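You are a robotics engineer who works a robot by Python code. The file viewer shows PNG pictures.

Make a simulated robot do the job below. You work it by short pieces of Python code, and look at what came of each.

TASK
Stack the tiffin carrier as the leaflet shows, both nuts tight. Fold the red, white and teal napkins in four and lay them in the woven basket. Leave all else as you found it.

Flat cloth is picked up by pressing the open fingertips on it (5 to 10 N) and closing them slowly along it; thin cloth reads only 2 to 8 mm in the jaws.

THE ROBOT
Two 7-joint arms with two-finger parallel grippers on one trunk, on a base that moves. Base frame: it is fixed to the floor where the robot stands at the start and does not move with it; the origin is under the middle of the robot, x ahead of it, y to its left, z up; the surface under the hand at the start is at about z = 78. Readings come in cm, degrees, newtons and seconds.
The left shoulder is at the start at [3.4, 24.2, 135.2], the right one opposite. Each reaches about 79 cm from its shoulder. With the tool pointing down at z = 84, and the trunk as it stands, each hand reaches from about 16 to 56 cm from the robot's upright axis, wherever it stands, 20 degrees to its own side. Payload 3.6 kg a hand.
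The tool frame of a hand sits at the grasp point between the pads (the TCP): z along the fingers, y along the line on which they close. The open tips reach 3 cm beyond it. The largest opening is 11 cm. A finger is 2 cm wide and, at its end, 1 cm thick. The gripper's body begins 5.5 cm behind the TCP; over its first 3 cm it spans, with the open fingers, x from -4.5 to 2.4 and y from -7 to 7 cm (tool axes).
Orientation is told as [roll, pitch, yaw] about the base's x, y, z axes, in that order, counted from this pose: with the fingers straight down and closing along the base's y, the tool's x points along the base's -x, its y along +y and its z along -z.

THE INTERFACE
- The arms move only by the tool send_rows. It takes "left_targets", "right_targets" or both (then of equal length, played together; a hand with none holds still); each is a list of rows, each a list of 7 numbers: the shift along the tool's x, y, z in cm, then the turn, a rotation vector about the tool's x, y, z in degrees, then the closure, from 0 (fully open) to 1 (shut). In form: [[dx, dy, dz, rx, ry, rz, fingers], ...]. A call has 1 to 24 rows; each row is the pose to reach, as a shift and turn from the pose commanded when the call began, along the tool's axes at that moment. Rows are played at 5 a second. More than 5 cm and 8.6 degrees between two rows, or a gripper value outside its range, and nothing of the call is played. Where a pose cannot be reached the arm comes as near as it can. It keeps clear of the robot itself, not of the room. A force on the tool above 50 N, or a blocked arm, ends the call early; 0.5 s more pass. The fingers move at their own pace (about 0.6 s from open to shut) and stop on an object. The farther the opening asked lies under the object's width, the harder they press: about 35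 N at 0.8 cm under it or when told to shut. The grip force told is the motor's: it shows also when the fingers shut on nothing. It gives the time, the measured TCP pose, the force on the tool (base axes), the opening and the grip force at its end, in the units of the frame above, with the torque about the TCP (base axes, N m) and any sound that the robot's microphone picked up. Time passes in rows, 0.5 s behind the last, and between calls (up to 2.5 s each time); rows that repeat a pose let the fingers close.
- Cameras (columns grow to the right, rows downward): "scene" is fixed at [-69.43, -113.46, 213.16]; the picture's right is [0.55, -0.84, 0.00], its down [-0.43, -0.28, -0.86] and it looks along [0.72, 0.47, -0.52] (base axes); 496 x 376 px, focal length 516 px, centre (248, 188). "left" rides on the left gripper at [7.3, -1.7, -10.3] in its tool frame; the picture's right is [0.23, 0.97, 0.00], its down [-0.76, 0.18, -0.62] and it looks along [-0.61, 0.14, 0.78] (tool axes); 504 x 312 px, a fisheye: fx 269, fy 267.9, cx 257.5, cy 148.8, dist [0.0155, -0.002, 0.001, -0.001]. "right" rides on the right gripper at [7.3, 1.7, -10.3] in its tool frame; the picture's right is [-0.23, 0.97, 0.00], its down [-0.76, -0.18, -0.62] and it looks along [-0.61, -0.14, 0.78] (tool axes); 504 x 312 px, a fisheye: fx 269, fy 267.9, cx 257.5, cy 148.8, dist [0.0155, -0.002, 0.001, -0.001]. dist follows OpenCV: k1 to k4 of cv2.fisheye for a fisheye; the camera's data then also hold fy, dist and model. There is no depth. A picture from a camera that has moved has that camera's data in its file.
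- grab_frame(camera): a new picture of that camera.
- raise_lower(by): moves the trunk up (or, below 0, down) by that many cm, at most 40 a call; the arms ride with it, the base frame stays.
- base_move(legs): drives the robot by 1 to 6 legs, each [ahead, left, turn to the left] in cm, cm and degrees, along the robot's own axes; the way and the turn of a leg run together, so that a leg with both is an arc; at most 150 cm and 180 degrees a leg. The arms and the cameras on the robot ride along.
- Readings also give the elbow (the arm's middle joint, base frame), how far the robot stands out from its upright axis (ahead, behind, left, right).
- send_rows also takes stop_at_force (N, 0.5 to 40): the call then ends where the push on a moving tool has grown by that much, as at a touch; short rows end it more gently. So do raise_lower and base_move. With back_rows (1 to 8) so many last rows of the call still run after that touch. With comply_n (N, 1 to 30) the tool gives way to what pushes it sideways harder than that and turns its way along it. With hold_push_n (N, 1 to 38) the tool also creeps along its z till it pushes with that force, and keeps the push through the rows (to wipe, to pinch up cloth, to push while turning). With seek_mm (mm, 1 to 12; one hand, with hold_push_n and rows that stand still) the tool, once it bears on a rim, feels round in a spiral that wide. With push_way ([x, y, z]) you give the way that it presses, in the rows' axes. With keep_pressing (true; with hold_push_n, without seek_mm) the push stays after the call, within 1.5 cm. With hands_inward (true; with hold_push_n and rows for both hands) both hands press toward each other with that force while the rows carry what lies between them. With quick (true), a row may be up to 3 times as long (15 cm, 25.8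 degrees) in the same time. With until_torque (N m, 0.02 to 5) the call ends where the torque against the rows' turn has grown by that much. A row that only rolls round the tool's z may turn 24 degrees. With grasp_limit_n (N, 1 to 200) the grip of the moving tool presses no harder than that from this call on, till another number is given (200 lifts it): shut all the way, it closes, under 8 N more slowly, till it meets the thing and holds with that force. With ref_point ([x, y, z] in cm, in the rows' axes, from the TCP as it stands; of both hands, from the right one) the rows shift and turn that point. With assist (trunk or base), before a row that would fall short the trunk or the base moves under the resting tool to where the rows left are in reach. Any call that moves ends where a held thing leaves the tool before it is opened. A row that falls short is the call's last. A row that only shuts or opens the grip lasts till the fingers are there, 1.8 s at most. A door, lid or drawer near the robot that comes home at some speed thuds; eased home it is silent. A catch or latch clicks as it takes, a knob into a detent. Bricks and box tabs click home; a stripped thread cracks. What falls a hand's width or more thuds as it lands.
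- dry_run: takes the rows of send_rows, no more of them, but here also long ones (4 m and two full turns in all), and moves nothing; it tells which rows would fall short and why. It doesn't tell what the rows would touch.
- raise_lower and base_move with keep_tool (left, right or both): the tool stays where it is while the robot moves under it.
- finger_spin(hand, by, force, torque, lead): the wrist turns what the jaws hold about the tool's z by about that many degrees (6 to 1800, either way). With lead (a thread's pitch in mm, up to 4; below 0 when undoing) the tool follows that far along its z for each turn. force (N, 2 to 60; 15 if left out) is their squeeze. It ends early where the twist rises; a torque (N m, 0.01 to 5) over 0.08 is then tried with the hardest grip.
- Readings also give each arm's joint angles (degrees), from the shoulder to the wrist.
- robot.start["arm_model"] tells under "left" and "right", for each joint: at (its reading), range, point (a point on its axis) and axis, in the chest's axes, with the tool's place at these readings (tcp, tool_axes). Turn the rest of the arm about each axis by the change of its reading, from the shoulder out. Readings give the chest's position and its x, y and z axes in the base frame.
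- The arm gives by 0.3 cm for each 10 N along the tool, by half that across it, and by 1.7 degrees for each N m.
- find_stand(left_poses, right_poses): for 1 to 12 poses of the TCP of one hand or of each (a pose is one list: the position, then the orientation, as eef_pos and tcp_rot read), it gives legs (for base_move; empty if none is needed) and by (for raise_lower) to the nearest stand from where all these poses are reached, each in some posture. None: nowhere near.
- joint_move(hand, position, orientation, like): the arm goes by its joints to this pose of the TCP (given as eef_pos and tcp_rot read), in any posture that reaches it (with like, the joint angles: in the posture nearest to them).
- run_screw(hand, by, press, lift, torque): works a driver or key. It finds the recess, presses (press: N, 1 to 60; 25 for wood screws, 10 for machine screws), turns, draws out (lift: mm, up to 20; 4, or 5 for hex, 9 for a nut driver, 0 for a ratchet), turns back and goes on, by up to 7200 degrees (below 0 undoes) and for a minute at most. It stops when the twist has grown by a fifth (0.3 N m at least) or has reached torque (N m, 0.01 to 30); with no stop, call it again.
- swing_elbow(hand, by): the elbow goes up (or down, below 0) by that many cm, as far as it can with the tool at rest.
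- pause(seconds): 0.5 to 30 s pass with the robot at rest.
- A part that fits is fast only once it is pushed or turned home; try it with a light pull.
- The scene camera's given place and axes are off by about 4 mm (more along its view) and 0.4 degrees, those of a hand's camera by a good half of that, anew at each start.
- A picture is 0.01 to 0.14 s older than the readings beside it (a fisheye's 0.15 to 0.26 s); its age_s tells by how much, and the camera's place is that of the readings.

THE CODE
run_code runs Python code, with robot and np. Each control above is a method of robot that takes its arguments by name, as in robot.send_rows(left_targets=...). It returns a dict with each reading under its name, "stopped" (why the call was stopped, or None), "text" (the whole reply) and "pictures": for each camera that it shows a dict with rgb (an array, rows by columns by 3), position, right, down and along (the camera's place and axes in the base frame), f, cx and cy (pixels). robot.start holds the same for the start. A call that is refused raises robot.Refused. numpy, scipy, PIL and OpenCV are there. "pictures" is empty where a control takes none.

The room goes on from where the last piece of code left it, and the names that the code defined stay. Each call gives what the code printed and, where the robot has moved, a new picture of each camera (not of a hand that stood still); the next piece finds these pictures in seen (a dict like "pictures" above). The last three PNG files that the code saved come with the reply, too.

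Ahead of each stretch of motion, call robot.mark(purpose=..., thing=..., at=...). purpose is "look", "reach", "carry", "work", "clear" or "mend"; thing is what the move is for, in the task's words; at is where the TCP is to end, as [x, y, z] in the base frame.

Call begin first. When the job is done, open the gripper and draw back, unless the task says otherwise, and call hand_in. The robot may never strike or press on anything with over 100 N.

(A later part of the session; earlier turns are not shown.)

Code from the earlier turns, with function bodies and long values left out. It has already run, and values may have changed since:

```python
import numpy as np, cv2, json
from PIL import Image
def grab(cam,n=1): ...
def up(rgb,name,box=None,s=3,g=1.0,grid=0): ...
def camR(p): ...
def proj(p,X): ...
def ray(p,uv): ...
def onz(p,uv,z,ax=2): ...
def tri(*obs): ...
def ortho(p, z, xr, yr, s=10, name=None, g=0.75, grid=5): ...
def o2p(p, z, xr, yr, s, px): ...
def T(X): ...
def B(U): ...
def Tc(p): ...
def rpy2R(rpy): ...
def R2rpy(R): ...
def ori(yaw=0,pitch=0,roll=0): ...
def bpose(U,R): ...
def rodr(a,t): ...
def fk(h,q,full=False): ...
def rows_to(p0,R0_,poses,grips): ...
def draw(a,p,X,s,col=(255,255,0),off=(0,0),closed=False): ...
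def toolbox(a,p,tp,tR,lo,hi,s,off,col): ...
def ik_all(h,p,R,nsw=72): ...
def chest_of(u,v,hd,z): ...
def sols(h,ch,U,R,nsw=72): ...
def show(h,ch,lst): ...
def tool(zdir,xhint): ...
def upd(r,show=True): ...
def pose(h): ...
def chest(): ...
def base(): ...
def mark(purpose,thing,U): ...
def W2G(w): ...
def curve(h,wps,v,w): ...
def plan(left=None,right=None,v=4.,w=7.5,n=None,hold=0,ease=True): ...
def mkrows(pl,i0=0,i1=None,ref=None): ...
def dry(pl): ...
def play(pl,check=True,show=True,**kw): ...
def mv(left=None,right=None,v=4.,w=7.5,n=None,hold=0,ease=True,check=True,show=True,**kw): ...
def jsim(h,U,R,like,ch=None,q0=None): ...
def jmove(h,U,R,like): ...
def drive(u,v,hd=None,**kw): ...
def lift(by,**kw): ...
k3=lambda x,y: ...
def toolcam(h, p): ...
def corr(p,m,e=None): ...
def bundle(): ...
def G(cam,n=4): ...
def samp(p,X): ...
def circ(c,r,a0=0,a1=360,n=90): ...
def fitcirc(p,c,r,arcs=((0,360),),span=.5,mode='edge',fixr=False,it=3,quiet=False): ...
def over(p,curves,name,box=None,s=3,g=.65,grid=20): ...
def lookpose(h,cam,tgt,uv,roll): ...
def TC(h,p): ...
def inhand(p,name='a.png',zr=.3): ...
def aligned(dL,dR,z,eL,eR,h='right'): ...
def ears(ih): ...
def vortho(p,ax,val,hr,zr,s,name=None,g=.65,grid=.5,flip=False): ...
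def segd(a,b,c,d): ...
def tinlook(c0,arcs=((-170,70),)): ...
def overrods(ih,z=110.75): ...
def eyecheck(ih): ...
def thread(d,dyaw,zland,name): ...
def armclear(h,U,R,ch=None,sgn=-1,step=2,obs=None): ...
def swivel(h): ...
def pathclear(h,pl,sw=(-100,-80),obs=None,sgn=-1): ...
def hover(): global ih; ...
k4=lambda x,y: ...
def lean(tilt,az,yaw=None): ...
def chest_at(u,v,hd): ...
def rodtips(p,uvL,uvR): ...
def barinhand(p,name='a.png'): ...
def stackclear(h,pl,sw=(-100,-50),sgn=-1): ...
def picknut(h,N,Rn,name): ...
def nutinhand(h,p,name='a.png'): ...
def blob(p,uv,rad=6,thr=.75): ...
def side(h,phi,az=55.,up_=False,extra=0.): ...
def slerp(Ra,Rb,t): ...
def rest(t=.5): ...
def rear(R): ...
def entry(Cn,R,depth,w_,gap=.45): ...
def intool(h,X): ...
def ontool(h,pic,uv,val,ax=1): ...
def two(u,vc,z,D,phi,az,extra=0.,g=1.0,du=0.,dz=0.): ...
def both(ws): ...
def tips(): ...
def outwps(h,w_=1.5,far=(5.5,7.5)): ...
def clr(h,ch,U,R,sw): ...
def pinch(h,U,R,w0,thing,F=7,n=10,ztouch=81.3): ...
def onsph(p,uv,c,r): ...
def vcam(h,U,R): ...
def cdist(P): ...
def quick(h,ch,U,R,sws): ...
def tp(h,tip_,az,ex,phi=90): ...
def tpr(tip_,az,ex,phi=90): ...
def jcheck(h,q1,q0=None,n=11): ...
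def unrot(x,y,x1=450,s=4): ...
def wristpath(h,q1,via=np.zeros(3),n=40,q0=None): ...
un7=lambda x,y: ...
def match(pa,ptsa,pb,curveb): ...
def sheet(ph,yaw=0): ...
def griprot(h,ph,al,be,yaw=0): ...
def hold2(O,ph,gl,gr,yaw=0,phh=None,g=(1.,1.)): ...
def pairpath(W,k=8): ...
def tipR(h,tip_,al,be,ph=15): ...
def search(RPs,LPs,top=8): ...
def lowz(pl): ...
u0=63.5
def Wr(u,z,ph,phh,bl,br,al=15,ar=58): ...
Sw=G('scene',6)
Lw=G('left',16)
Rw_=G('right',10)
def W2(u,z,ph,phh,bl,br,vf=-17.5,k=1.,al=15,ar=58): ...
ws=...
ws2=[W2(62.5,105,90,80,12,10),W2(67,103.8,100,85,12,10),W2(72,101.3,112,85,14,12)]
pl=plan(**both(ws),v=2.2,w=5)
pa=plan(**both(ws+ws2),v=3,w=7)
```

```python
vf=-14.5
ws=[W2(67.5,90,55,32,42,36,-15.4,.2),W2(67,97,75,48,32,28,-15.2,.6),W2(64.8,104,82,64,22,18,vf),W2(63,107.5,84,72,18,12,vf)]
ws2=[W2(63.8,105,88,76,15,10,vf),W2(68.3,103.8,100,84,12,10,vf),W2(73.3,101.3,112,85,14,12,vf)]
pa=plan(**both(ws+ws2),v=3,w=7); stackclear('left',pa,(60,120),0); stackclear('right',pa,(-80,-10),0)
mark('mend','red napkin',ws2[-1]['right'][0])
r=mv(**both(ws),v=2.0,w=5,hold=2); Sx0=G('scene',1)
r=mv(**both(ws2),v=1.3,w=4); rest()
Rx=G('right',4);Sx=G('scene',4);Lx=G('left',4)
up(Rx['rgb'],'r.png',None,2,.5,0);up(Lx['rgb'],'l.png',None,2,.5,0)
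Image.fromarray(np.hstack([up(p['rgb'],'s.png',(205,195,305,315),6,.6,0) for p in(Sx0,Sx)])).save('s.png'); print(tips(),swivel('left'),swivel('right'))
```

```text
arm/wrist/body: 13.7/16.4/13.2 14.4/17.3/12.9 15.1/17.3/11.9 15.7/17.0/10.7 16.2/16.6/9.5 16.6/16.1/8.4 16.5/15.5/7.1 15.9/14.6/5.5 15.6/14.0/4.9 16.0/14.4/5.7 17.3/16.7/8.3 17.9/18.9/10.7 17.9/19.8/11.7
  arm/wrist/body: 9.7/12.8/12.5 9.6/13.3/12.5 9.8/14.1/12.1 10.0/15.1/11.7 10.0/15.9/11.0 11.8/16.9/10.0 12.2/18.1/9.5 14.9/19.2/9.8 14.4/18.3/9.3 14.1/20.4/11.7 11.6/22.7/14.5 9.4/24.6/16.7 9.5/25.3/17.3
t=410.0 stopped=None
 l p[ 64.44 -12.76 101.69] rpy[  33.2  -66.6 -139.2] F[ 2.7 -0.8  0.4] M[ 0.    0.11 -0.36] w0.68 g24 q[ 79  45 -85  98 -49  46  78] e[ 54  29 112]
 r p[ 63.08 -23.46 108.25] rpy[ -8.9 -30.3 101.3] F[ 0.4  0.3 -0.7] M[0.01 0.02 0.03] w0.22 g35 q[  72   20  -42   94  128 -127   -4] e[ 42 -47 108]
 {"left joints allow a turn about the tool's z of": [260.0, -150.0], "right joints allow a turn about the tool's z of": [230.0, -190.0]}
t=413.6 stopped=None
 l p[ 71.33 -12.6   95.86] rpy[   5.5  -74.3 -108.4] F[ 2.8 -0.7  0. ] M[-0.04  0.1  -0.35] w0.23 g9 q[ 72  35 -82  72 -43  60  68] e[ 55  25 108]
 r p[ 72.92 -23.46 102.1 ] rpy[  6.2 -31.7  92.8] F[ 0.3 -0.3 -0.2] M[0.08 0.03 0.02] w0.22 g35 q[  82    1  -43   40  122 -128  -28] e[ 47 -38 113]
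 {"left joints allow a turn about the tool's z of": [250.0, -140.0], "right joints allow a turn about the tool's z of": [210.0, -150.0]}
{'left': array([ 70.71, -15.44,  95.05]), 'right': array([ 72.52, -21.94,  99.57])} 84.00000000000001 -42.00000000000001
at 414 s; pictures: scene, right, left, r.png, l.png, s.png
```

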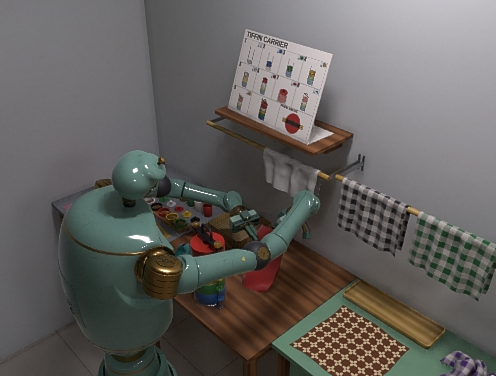

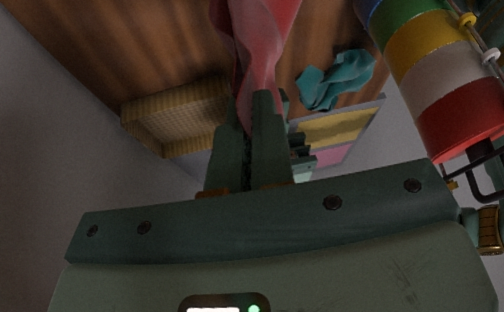

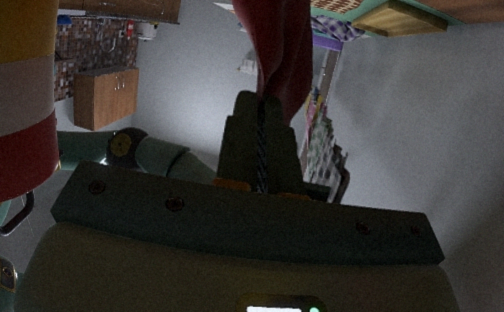

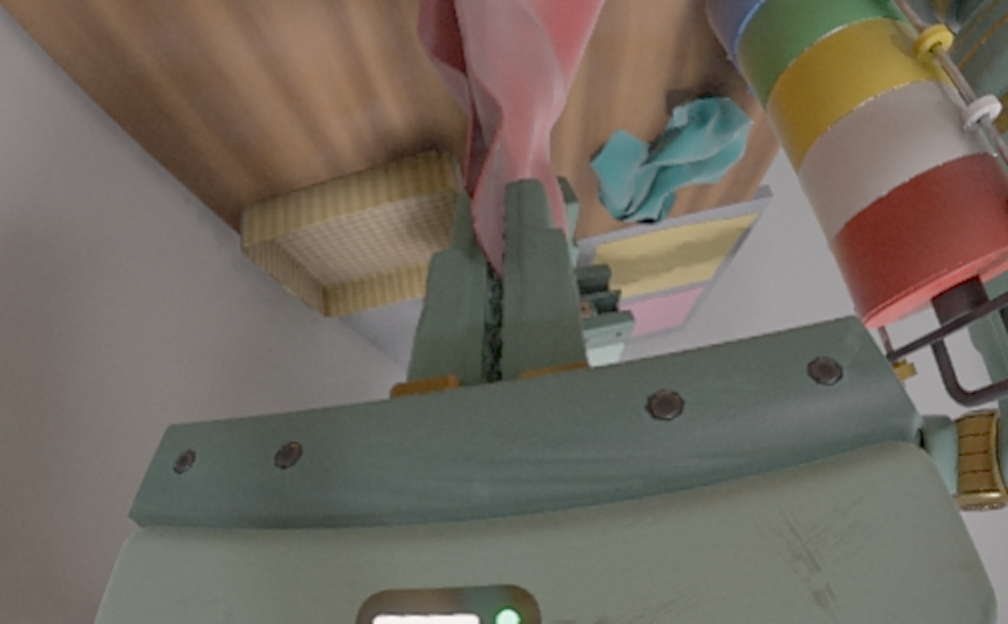

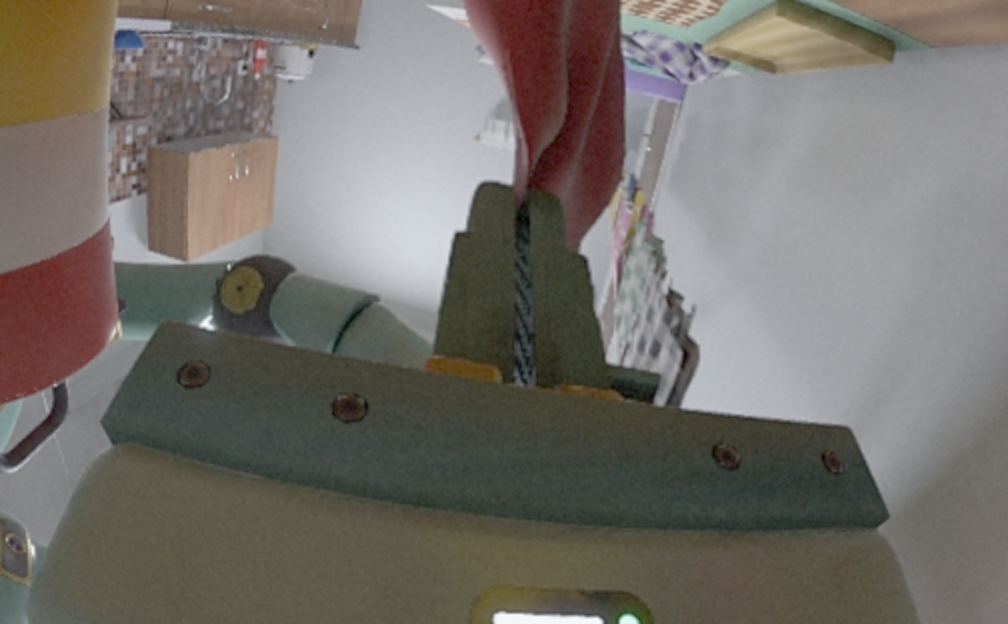

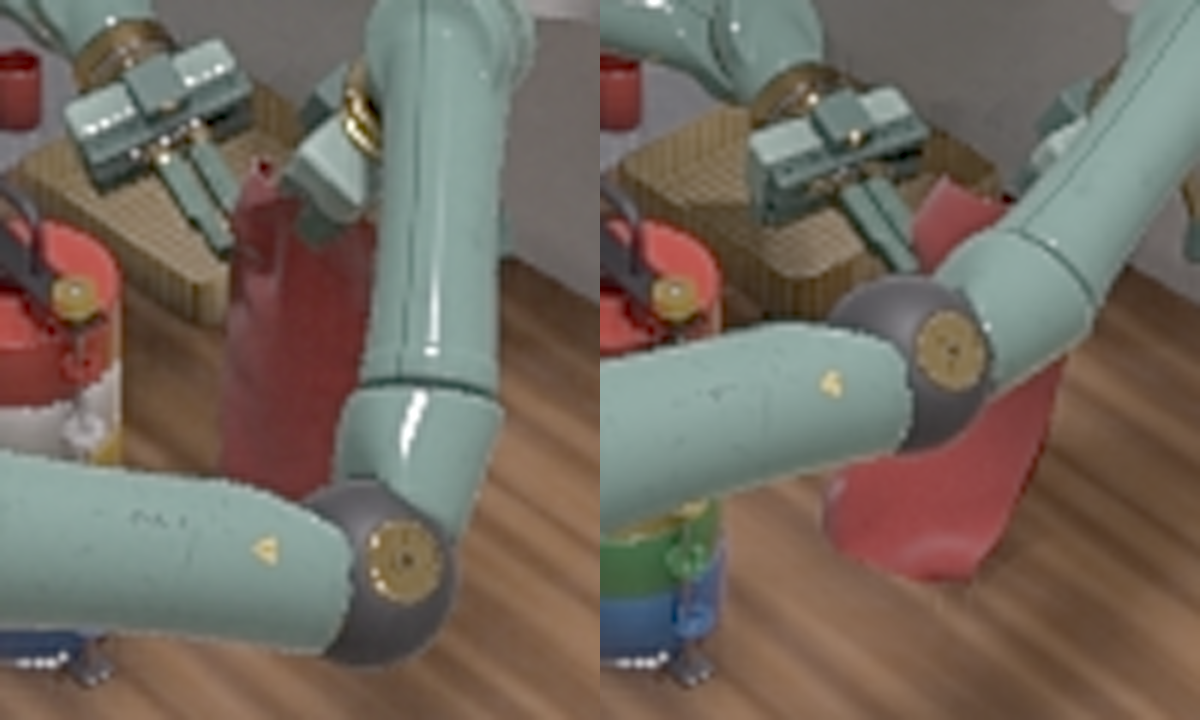

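```python
r=upd(robot.pause(seconds=.5))
Lx=G('left',12);Sx=G('scene',8);Rx=G('right',8)
up(np.asarray(Lx['rgb'])*1.7,'l.png',(215,0,330,150),7,.6,10);up(Sx['rgb'],'s.png',(225,210,295,300),11,.6,10); up(np.asarray(Rx['rgb'])*1.4,'r.png',(200,0,315,150),7,.6,10)
```

```text
t=414.7 stopped=None
 l p[ 71.34 -12.62  95.86] rpy[   5.5  -74.2 -108.3] F[ 3.1 -0.8  0.1] M[-0.02  0.11 -0.39] w0.23 g8 q[ 72  35 -82  72 -43  60  68] e[ 55  25 108]
 r p[ 72.92 -23.49 102.1 ] rpy[  6.2 -31.8  92.8] F[ 0.1  0.  -0.6] M[0.06 0.01 0.01] w0.22 g34 q[  82    1  -43   40  122 -128  -28] e[ 47 -38 113]
at 415 s; pictures: scene, l.png, s.png, r.png
```

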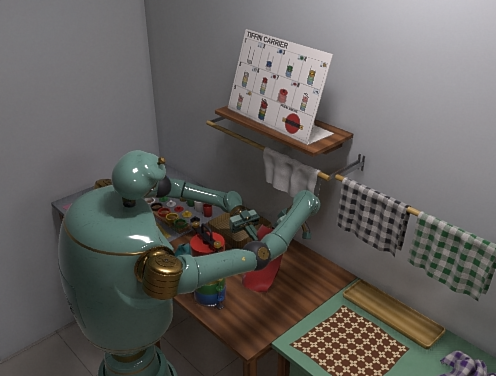

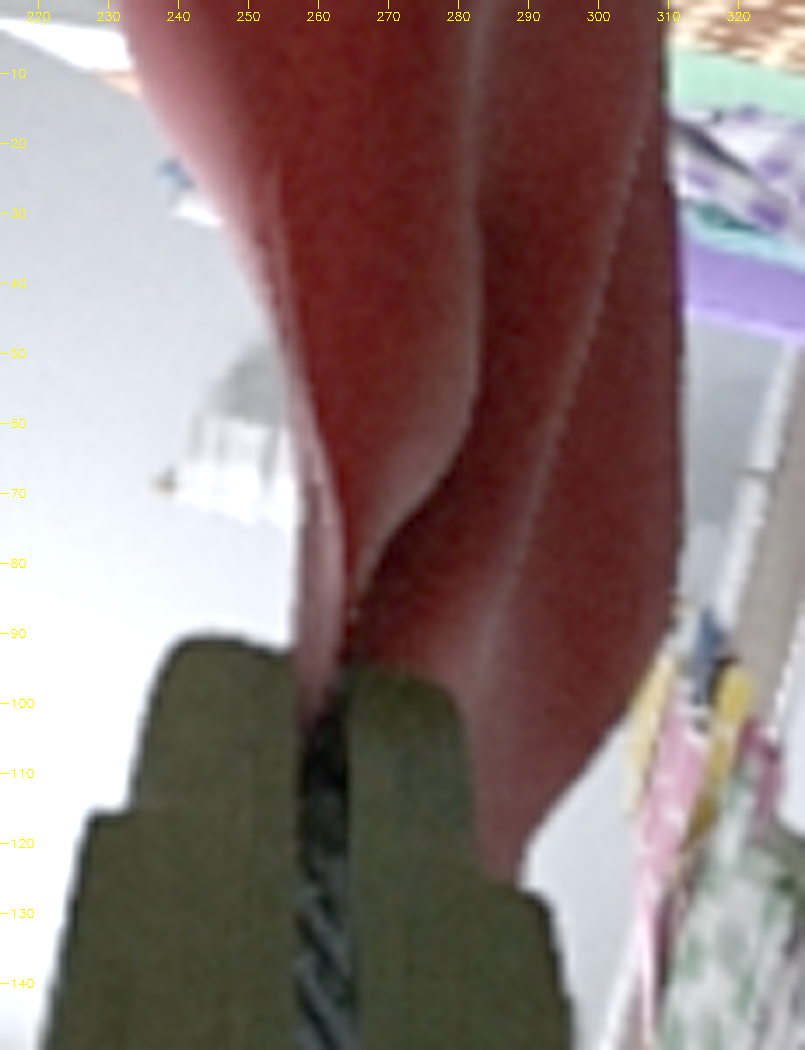

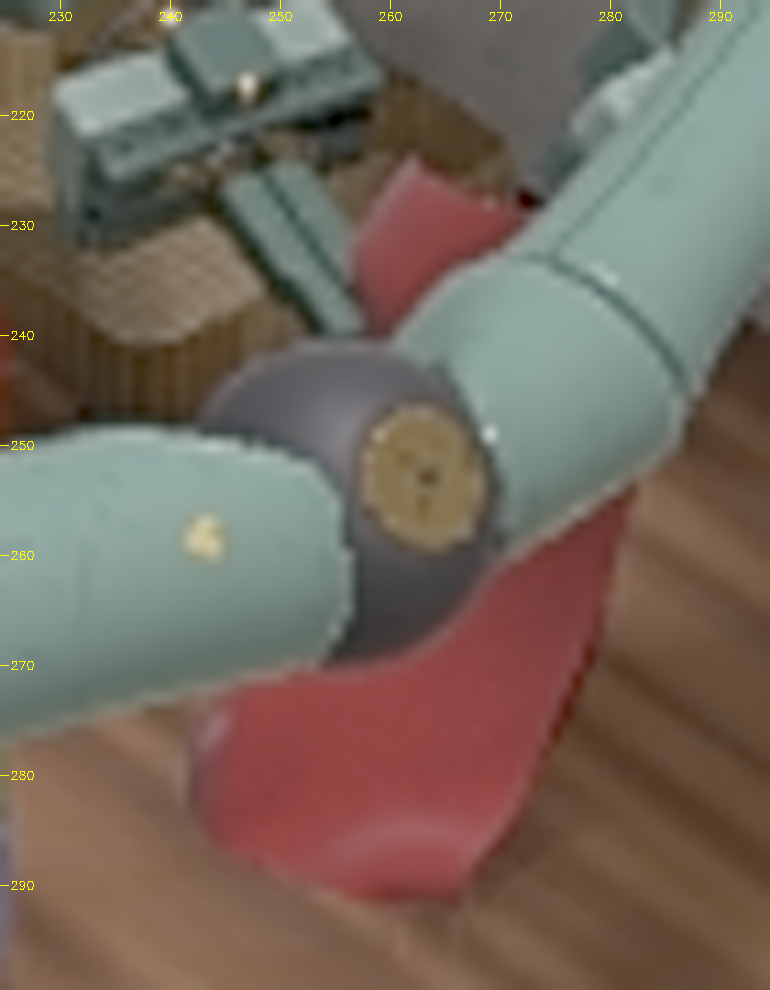

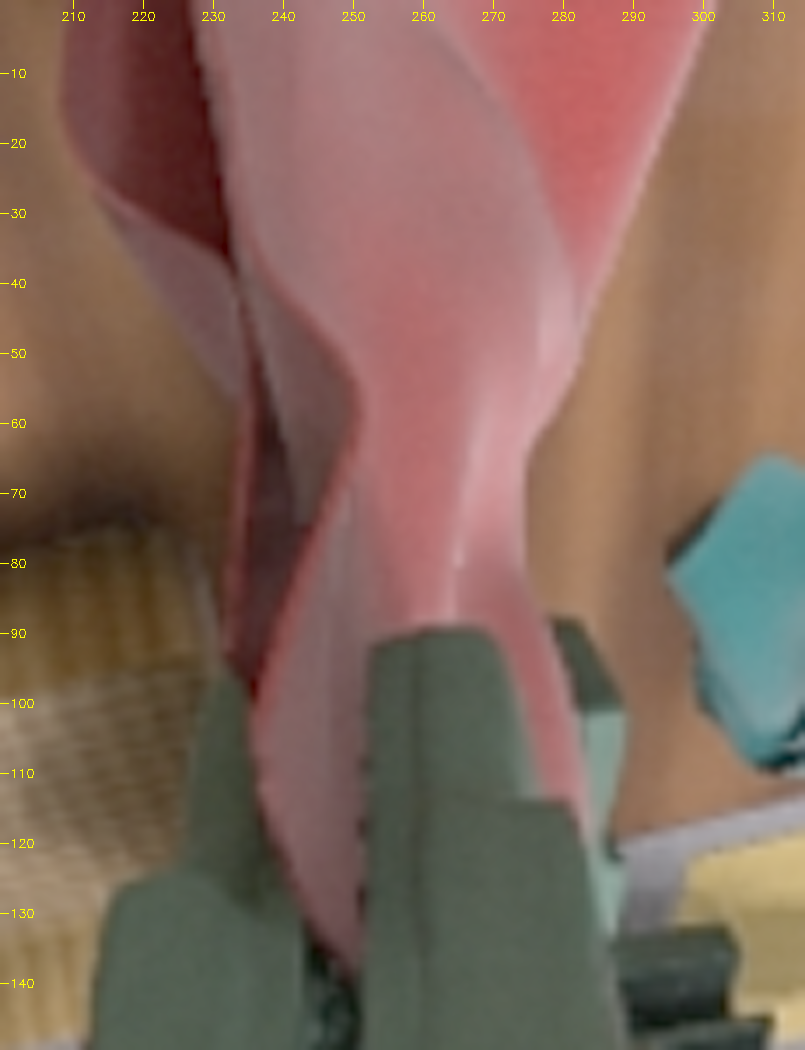

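```python
for uv in[(242.5,284),(255,291),(266,291),(272,281),(279,266)]: print(uv,[onz(Sx,uv,z).round(1).tolist() for z in(78.3,80,82)])
ortho(Sx,78.3,(54,86),(-34,-4),30,'s.png',.55,2)
```

```text
(242.5, 284) [[61.9, -15.7, 78.3], [60.6, -17.1, 80.0], [59.0, -18.7, 82.0]]
(255, 291) [[62.6, -21.8, 78.3], [61.3, -23.2, 80.0], [59.7, -24.7, 82.0]]
(266, 291) [[65.6, -24.7, 78.3], [64.2, -26.0, 80.0], [62.7, -27.5, 82.0]]
(272, 281) [[71.3, -22.4, 78.3], [69.9, -23.7, 80.0], [68.2, -25.3, 82.0]]
(279, 266) [[79.8, -18.1, 78.3], [78.3, -19.5, 80.0], [76.5, -21.1, 82.0]]
at 415 s; pictures: s.png
```

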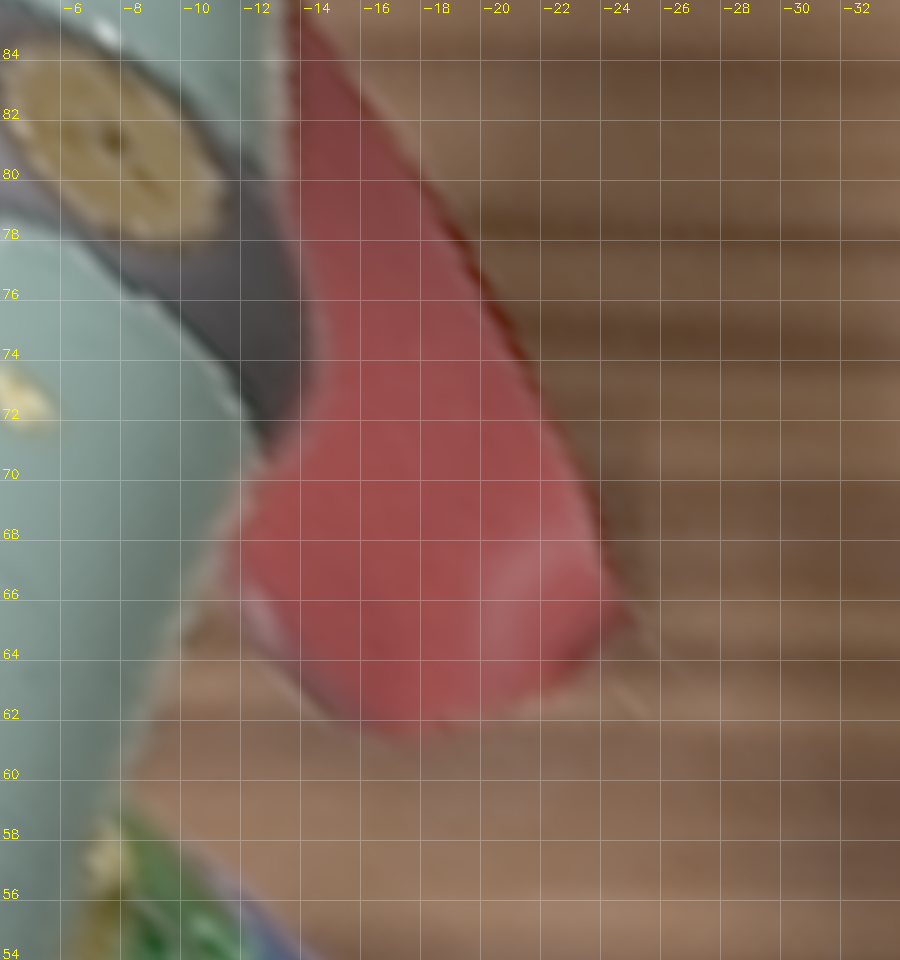

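```python
def W2(u,z,ph,phh,bl,br,vf=-14.5,k=1.,al=15,ar=58,d=7.7):
    a=np.radians(28.6+9*k); return hold2([u,vf,z],ph,(6.75,1.0,al,bl),(6.75-d*np.sin(a),1+d*np.cos(a),ar,br),phh=phh)
ws=[W2(77,98.2,116,76,20,20),W2(78.6,94.6,102,58,31,30,k=.8),W2(77.3,91.4,80,42,40,35,k=.6)]
pl=plan(**both(ws),v=1.2,w=4); print(len(pl['left']),dry(pl)); lowz(pl); stackclear('right',pl,(-80,-10),0)
```

```text
14 left hand would fall short: row 8, 9, 10, 11, 12, 13, 14 (row 8: the arm is stretched; short by 0.9 cm and 3.0 degrees; the last pose is in reach with the trunk moved by -15.0 cm; with assist the robot looks for a place from which the rows are in reach)
right hand would fall short: row 3, 4, 5, 6, 7, 8, 9, 10, 11 (row 3: the arm is stretched; short by 0.5 cm and 1.0 degrees; another posture of the arm reaches the last pose; with assist the robot looks for a place from which the rows are in reach)
  left lowest body z [88.6, 87.9, 87.3, 86.7, 86.1, 85.7, 85.2, 84.9, 84.5, 84.4, 84.3, 84.2, 84.2, 84.3]
  right lowest body z [103.7, 103.2, 102.6, 102.0, 101.4, 100.8, 100.3, 99.4, 98.6, 97.8, 96.6, 95.4, 94.2, 93.7]
  arm/wrist/body: 9.6/25.5/17.6 10.1/26.0/18.0 -99.0/26.4/18.5 -99.0/26.8/18.9 -99.0/27.1/19.3 -99.0/27.1/19.6 -99.0/26.9/19.9 -99.0/26.6/20.2 -99.0/26.2/20.3 -99.0/25.4/20.3 -99.0/24.4/20.0 -99.0/23.3/19.6 7.6/22.0/19.2 7.7/21.5/18.9
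at 415 s; pictures: scene
```

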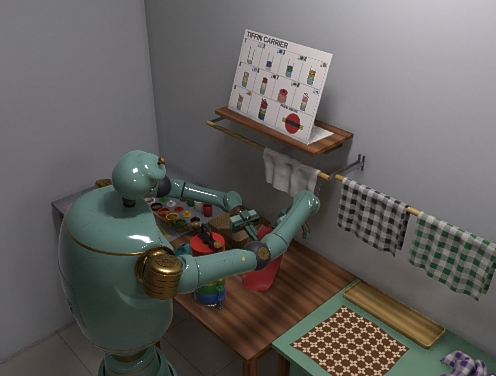

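```python
def reachinfo(pl):
    ch=chest()
    for h,o in pl.items():
        S=ch[0]+ch[1]@[1.96,24.18*(1 if h=='left' else -1),0]; print(' ',h,'reach',[round(float(np.linalg.norm(U-19*R[:,2]-S)),1) for U,R,g in o])
ws=[W2(76.3,98.2,114,66,14,12,al=20),W2(77.6,94.6,102,47,22,20,k=.8,al=25),W2(76.4,91.4,82,32,33,30,k=.6,al=28)]
pl=plan(**both(ws),v=1.2,w=4.5); t=dry(pl); print(len(pl['left']),t); lowz(pl); reachinfo(pl); stackclear('right',pl,(-80,-20),0)
```

```text
13 every row is in reach
  left lowest body z [88.8, 88.5, 88.2, 87.8, 87.5, 87.3, 87.0, 86.7, 86.4, 86.3, 86.1, 85.5, 85.3]
  right lowest body z [103.9, 103.5, 102.7, 101.8, 100.9, 99.7, 98.4, 97.0, 95.6, 94.4, 93.3, 92.1, 91.6]
  left reach [52.1, 52.2, 52.3, 52.3, 52.4, 52.8, 53.3, 53.6, 53.9, 54.1, 54.4, 54.5, 54.6]
  right reach [58.1, 57.5, 56.9, 56.2, 55.6, 55.3, 55.1, 54.9, 54.6, 54.3, 54.0, 53.6, 53.5]
  arm/wrist/body: 10.7/24.8/17.1 10.7/24.1/16.9 10.7/23.3/16.7 10.8/22.4/16.6 10.9/21.6/16.6 10.9/21.0/16.7 10.9/20.4/17.0 10.8/19.9/17.2 10.8/19.2/17.3 10.7/18.6/17.3 10.6/18.0/17.2 10.5/17.3/17.0 10.4/17.0/16.9
at 415 s; pictures: scene
```

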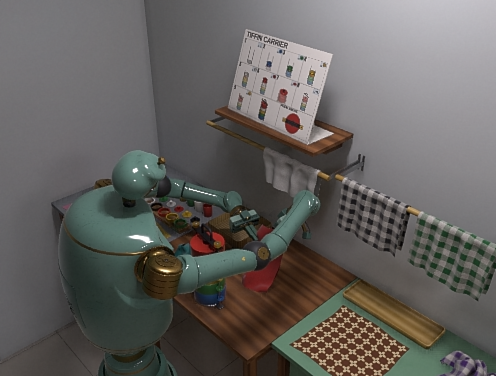

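```python
ws=[W2(77,98.2,114,66,14,12,al=20),W2(79.2,94.6,104,47,22,20,k=.8,al=25),W2(77.8,91.4,84,32,33,30,k=.6,al=28)]
mark('work','red napkin',ws[-1]['right'][0])
r=mv(**both(ws),v=1.2,w=4.5); rest()
Ry=G('right',4);Sy=G('scene',4);Ly=G('left',6)
up(Ry['rgb'],'r.png',None,2,.5,0);up(np.asarray(Ly['rgb'])*1.3,'l.png',None,2,.5,0);up(Sy['rgb'],'s.png',(205,205,315,315),9,.6,10)
```

```text
t=417.7 stopped=None
 l p[ 78.39 -13.36  86.65] rpy[  40.7  -28.3 -148.3] F[ 1.9 -0.6 -0.2] M[ 0.02  0.17 -0.18] w0.23 g8 q[ 77  24 -92  56 -65  48  48] e[ 57  19 109]
 r p[ 77.03 -23.27  91.44] rpy[-32.4 -16.3 117.8] F[0.3 0.1 0.2] M[-0.02  0.07  0.02] w0.22 g35 q[ 62   7 -42  61  81 -85 -70] e[ 42 -40 103]
 {"left joints allow a turn about the tool's z of": [220.0, -160.0], "right joints allow a turn about the tool's z of": [250.0, -100.0]}
at 418 s; pictures: scene, right, left, r.png, l.png, s.png
```

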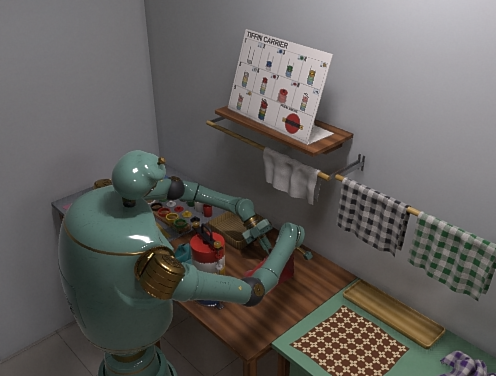

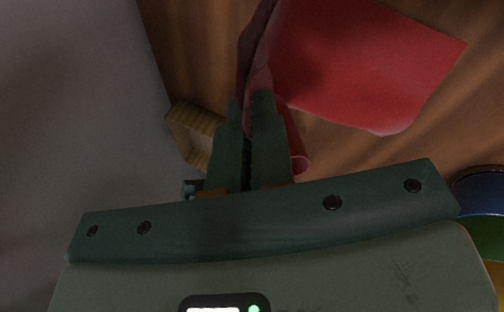

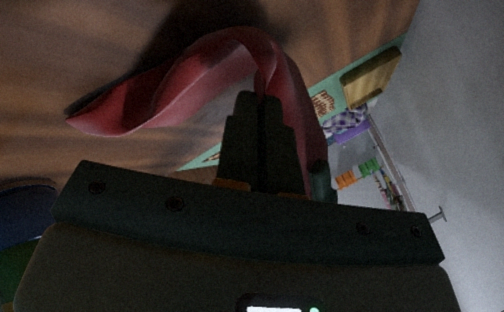

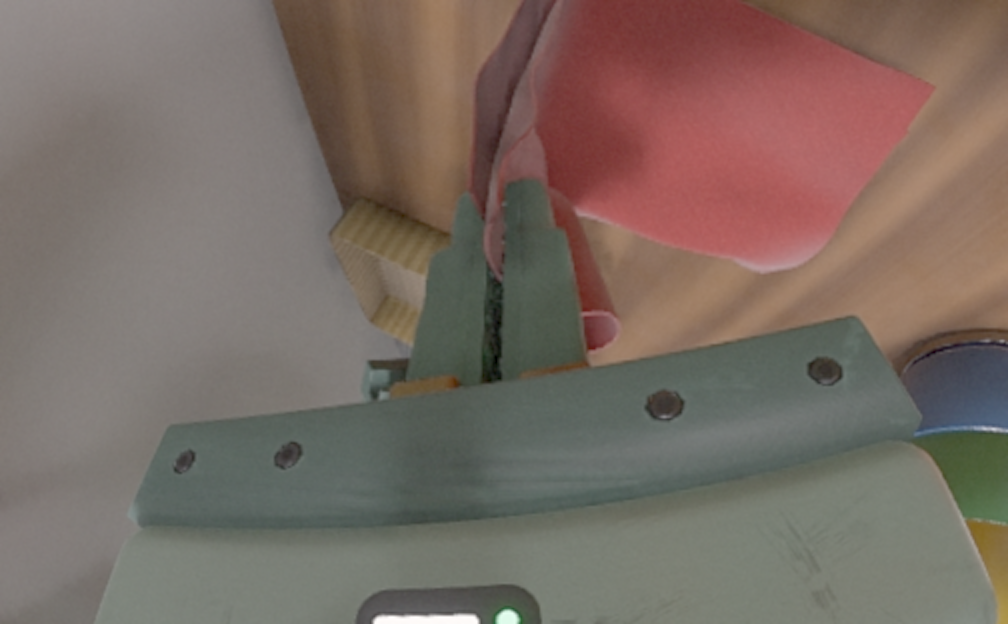

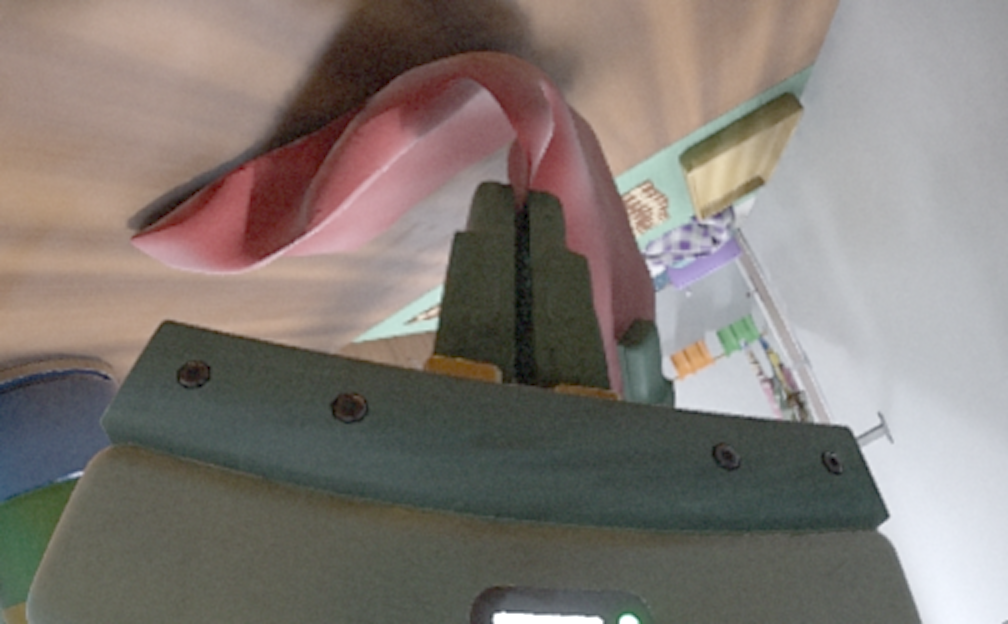

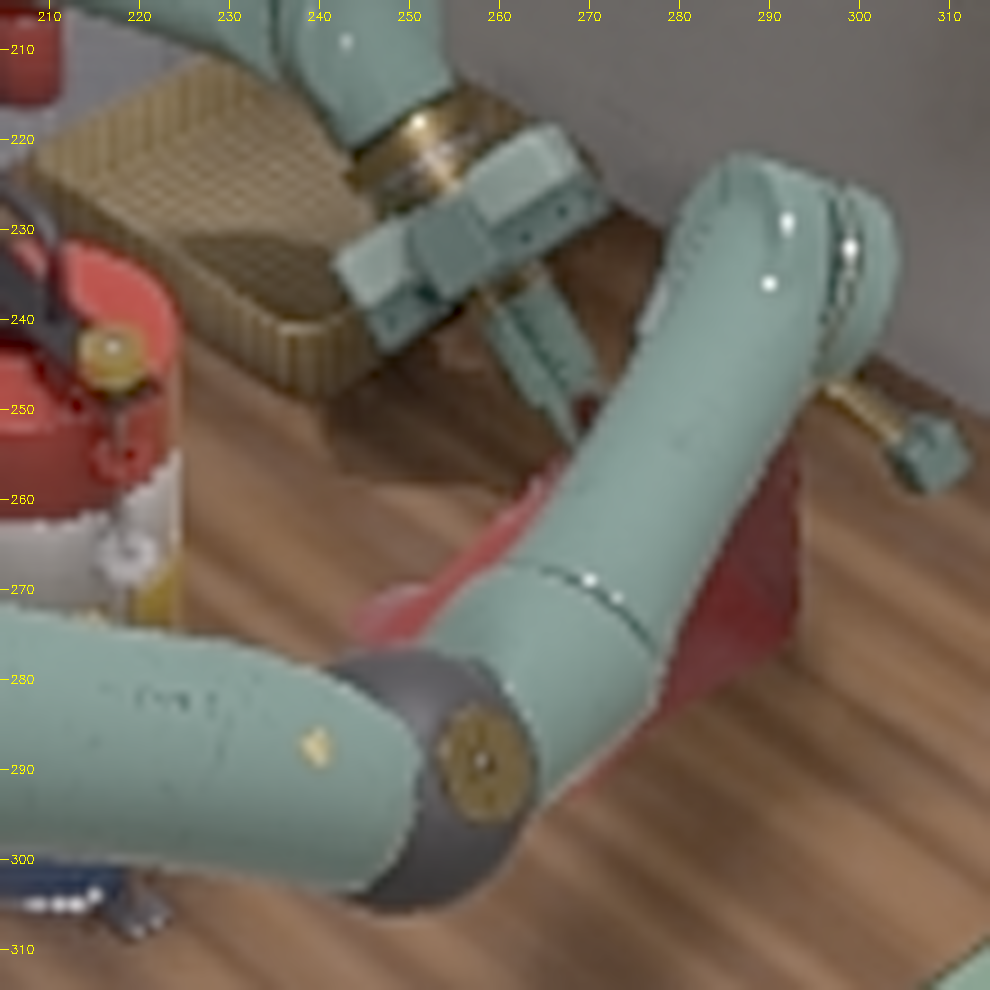

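```python
ortho(Ry,78.5,(56,86),(-34,-4),30,'r.png',.5,2); ortho(Ly,78.5,(56,86),(-34,-4),30,'l.png',.45,2)
print('open corner',onz(Ry,(467,43),78.5).round(1),'fold end',onz(Ly,(65,119),78.8).round(1),[onz(Ry,(385,135),z).round(1) for z in(78.5,80,81)], tri((Ly,(65,119)),(Ry,(410,122))))
print('top fold end',[onz(Ry,(302,165),v_,1).round(1) for v_ in(-14,-15.5,-17)],tips())
```

```text
open corner [ 66.5 -25.5  78.5] fold end [ 67.5 -11.3  78.8] [array([ 66.3, -10.8,  78.5]), array([ 67.1, -12.7,  80. ]), array([ 67.5, -14. ,  81. ])] (array([ 64.64, -13.03,  76.97]), [[-0.4, 0.9], [-0.2, -0.7]])
top fold end [array([ 73.9, -14. ,  87.5]), array([ 74. , -15.5,  88.2]), array([ 74. , -17. ,  88.9])] {'left': array([ 78.49, -15.6 ,  84.66]), 'right': array([ 78.1 , -21.89,  89.01])}
at 418 s; pictures: r.png, l.png
```

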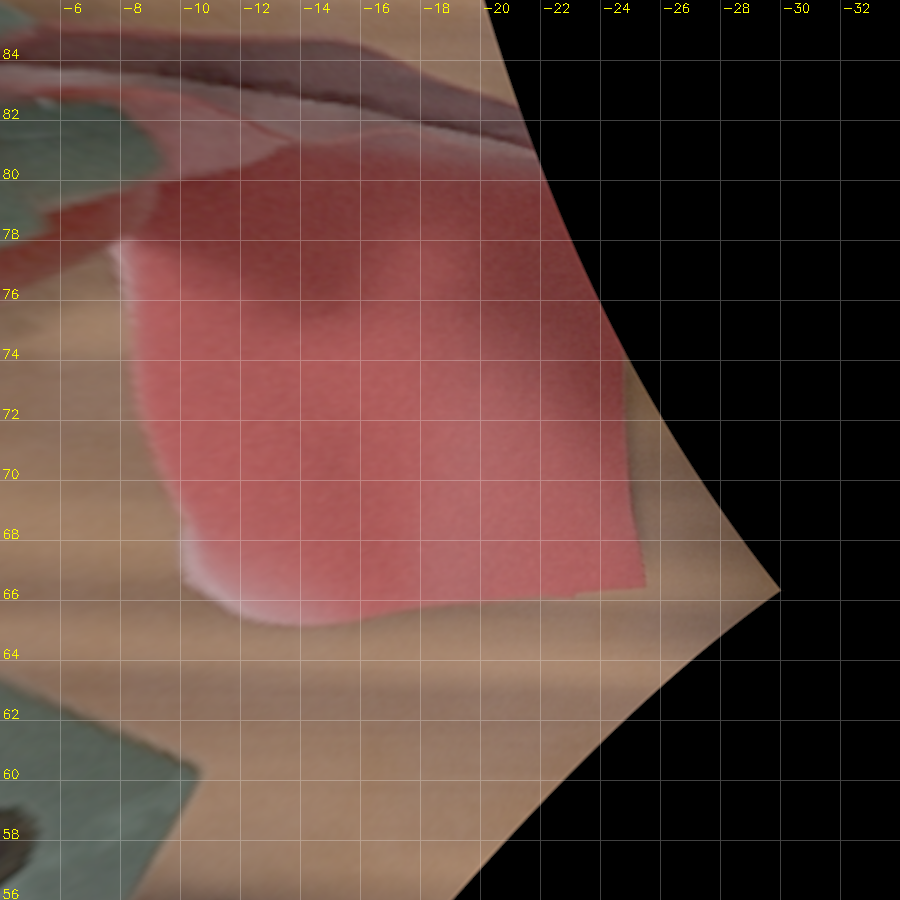

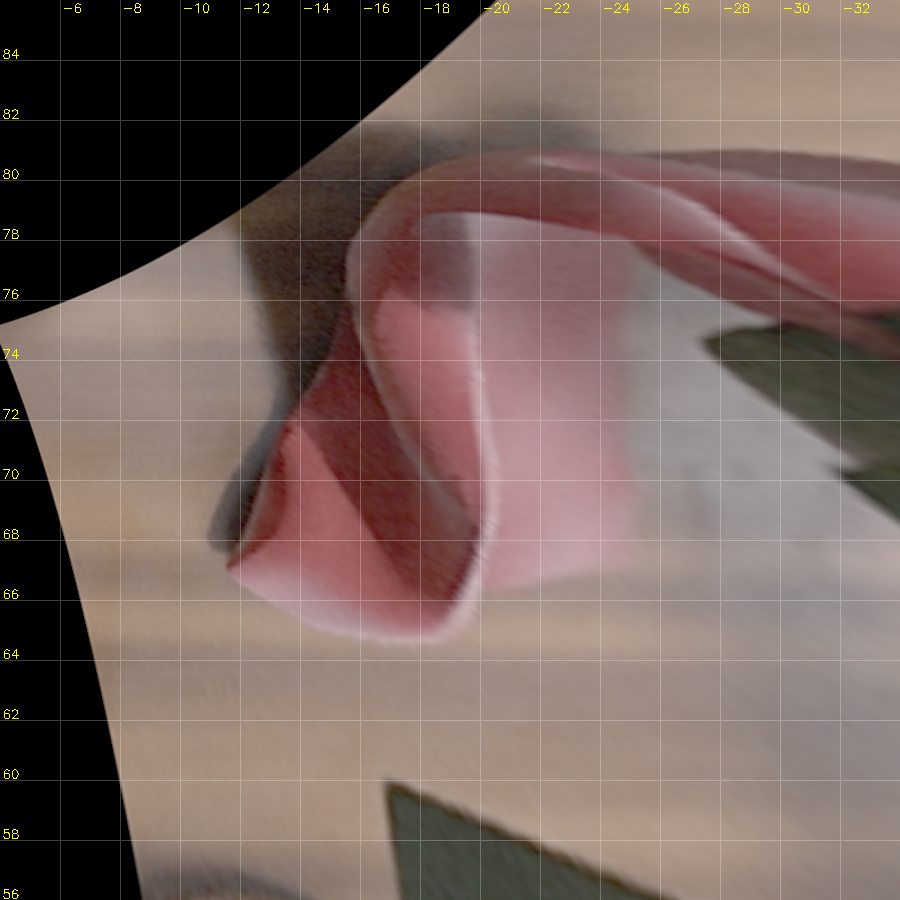

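```python
def tw(lt,rt,phh,bl,br,al=25,ar=56,g=1.):
    o={}
    for h,t_,a,b in(('left',lt,al,bl),('right',rt,ar,br)):
        R=griprot(h,phh,a,b); o[h]=(np.array(t_,float)-3*R[:,2],R,g)
    return o
ws=[tw([76.8,-15,84.2],[74.2,-21.2,87.8],27,39,35),tw([74.6,-14,83.2],[70.8,-20.3,84.6],20,43,40),tw([73.2,-13.6,81.8],[68.9,-19.9,80.7],8,46,46)]
for w_ in ws: print(np.linalg.norm((w_['left'][0]+3*w_['left'][1][:,2])-(w_['right'][0]+3*w_['right'][1][:,2])).round(2))
pl=plan(**both(ws),v=1.2,w=4.5); t=dry(pl); print(len(pl['left']),t); lowz(pl); stackclear('right',pl,(-60,-10),0)
```

```text
7.63
7.49
7.71
13 every row is in reach
  left lowest body z [85.2, 85.2, 85.2, 85.2, 85.1, 84.9, 84.8, 84.6, 84.3, 84.1, 83.8, 83.5, 83.4]
  right lowest body z [91.5, 91.3, 91.0, 90.6, 90.0, 89.3, 88.5, 87.6, 86.7, 85.7, 84.6, 83.5, 83.0]
  arm/wrist/body: 8.7/17.5/17.4 8.7/16.6/16.5 8.6/15.7/15.7 8.5/14.8/14.9 8.2/13.8/14.1 7.9/12.7/13.3 7.6/11.8/12.4 7.3/10.9/11.6 7.0/9.9/10.8 6.7/8.9/10.0 6.4/8.0/9.3 6.0/7.1/8.7 5.9/6.8/8.4
at 418 s; pictures: scene
```

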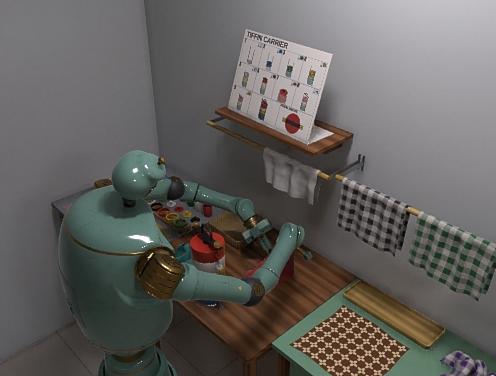

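```python
r=play(pl,check=False); rest()
Rz=G('right',4);Sz=G('scene',4);Lz=G('left',6)
up(Rz['rgb'],'r.png',None,2,.5,0);up(np.asarray(Lz['rgb'])*1.3,'l.png',None,2,.5,0);up(Sz['rgb'],'s.png',(205,205,315,315),9,.6,10)
```

```text
t=421.3 stopped=None
 l p[ 72.61 -11.74  84.13] rpy[  40.6   -7.2 -154.6] F[ 1.9 -0.7 -0.2] M[ 0.03  0.2  -0.16] w0.23 g8 q[  87   31 -114   83  -94   22   85] e[ 57  22 113]
 r p[ 67.48 -21.07  83.03] rpy[-37.2  -4.3 123.9] F[0.3 0.4 0.2] M[-0.01  0.05  0.01] w0.22 g35 q[ 41  16 -47  88  60 -75 -70] e[ 33 -43  95]
 {"left joints allow a turn about the tool's z of": [250.0, -90.0], "right joints allow a turn about the tool's z of": [150.0, -200.0]}
at 422 s; pictures: scene, right, left, r.png, l.png, s.png
```

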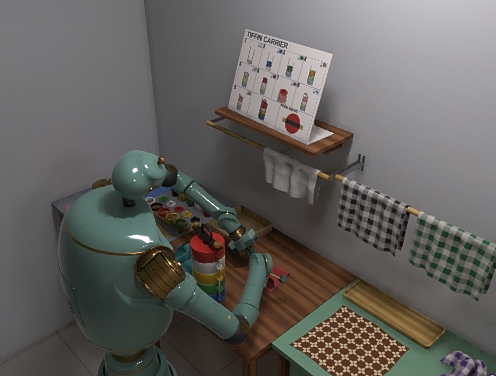

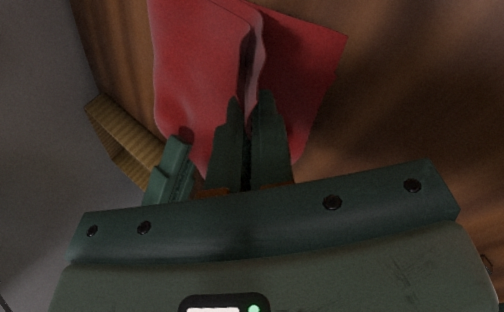

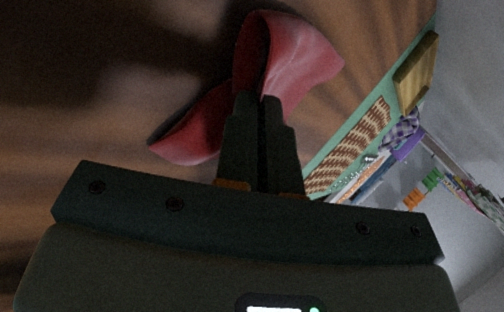

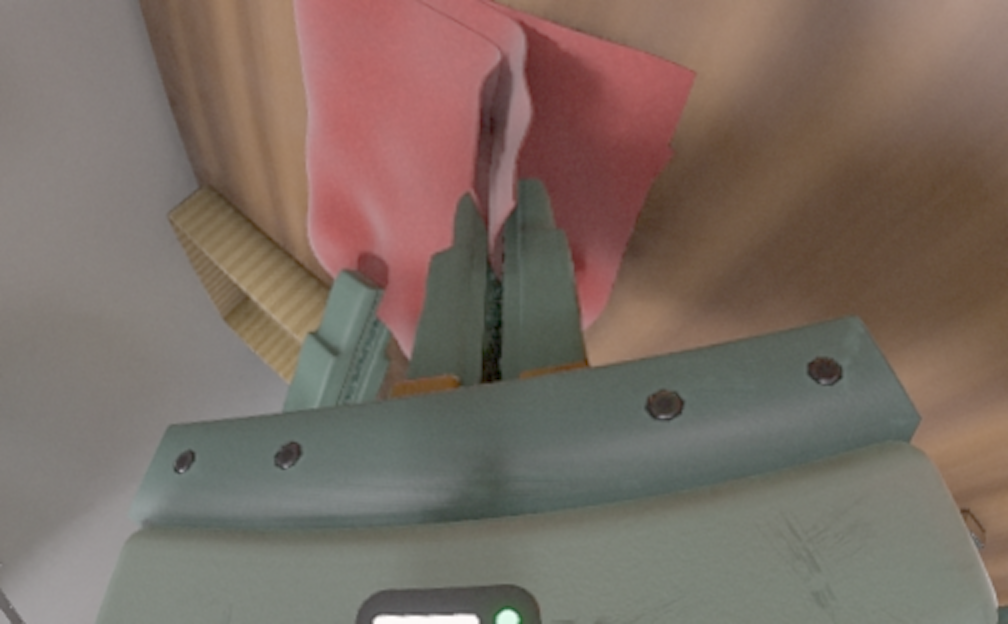

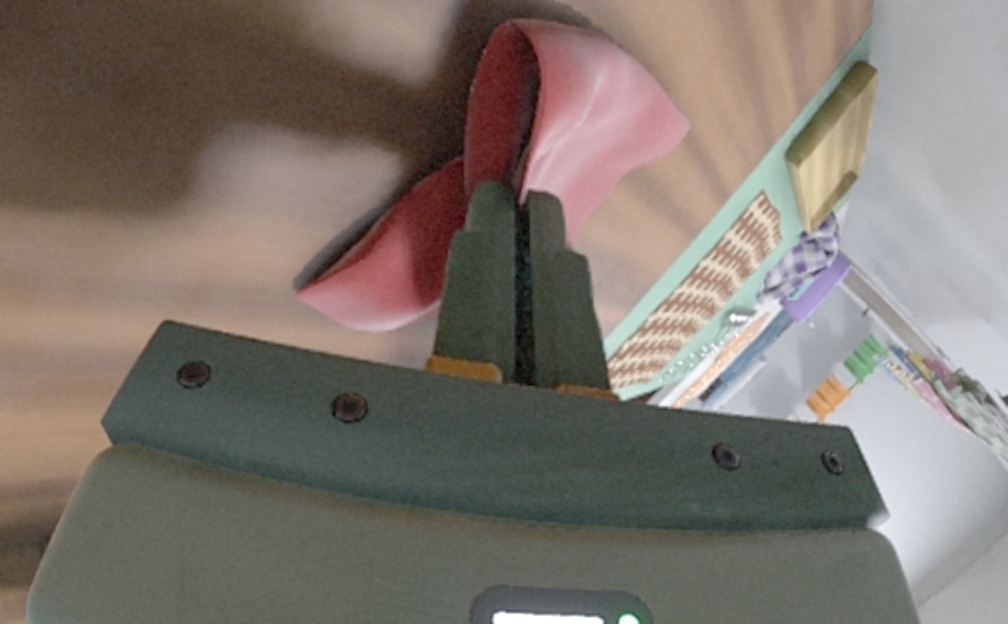

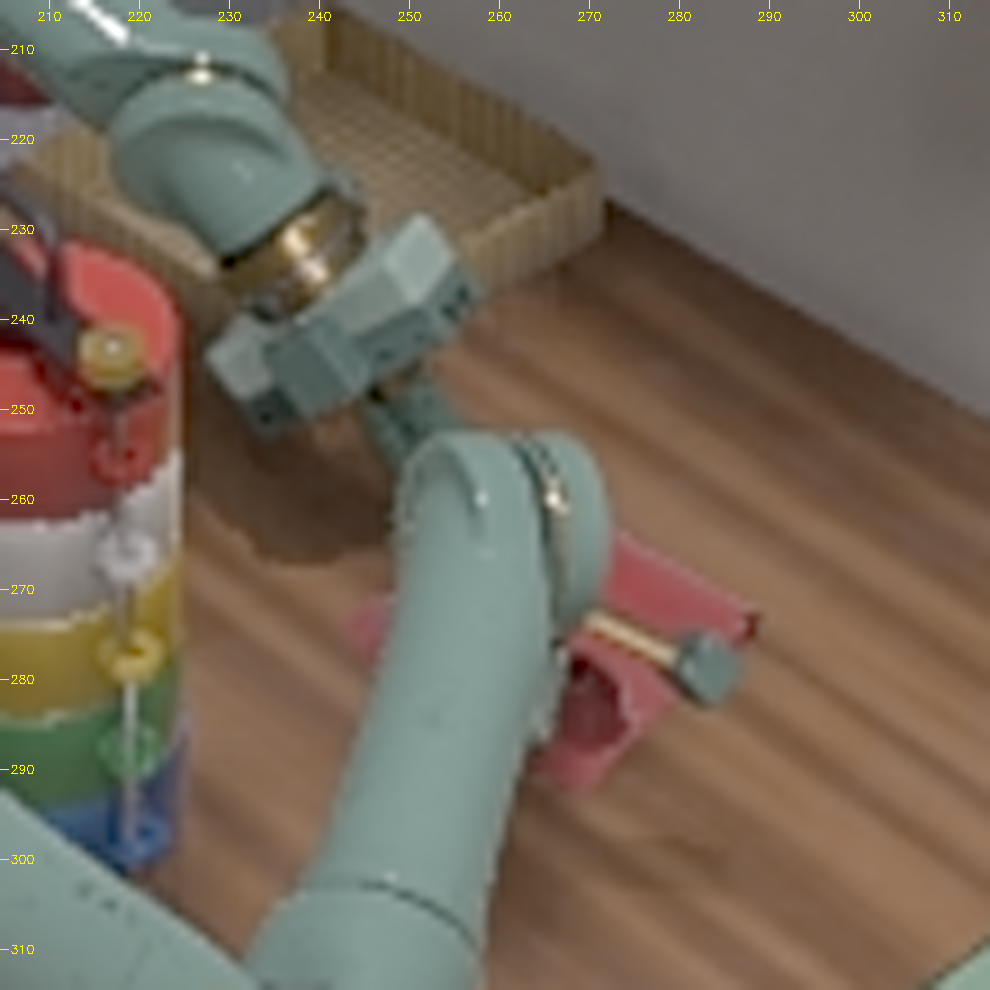

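```python
print('bottom',onz(Rz,(347.5,35.5),78.5).round(1),onz(Rz,(336,72),78.4).round(1))
for uv in[(250,26),(262,14)]: print(uv,[onz(Rz,uv,z).round(1).tolist() for z in(80,81,82,83,84)])
print(tri((Rz,(250,26)),(Sz,(275,283))))
print('spine',[onz(Sz,(289,274),z).round(1).tolist() for z in(78.5,80)],onz(Lz,(262,10),79).round(1))
up(np.asarray(G('right',10)['rgb'])*1.3,'r.png',(140,0,360,190),5,.6,10); up(G('scene',8)['rgb'],'s.png',(238,255,298,300),17,.55,5)
```

```text
bottom [ 66.5 -25.6  78.5] [ 66.1 -23.4  78.4]
(250, 26) [[70.6, -24.2, 80.0], [70.1, -25.0, 81.0], [69.5, -25.8, 82.0], [69.0, -26.6, 83.0], [68.4, -27.4, 84.0]]
(262, 14) [[70.2, -25.1, 80.0], [69.7, -25.8, 81.0], [69.2, -26.5, 82.0], [68.7, -27.2, 83.0], [68.2, -27.9, 84.0]]
(array([ 70.76, -24.21,  79.32]), [[5.7, -7.2], [-0.5, -1.1]])
spine [[78.9, -24.4, 78.5], [77.6, -25.5, 80.0]] [ 77.8 -12.4  79. ]
at 422 s; pictures: r.png, s.png
```

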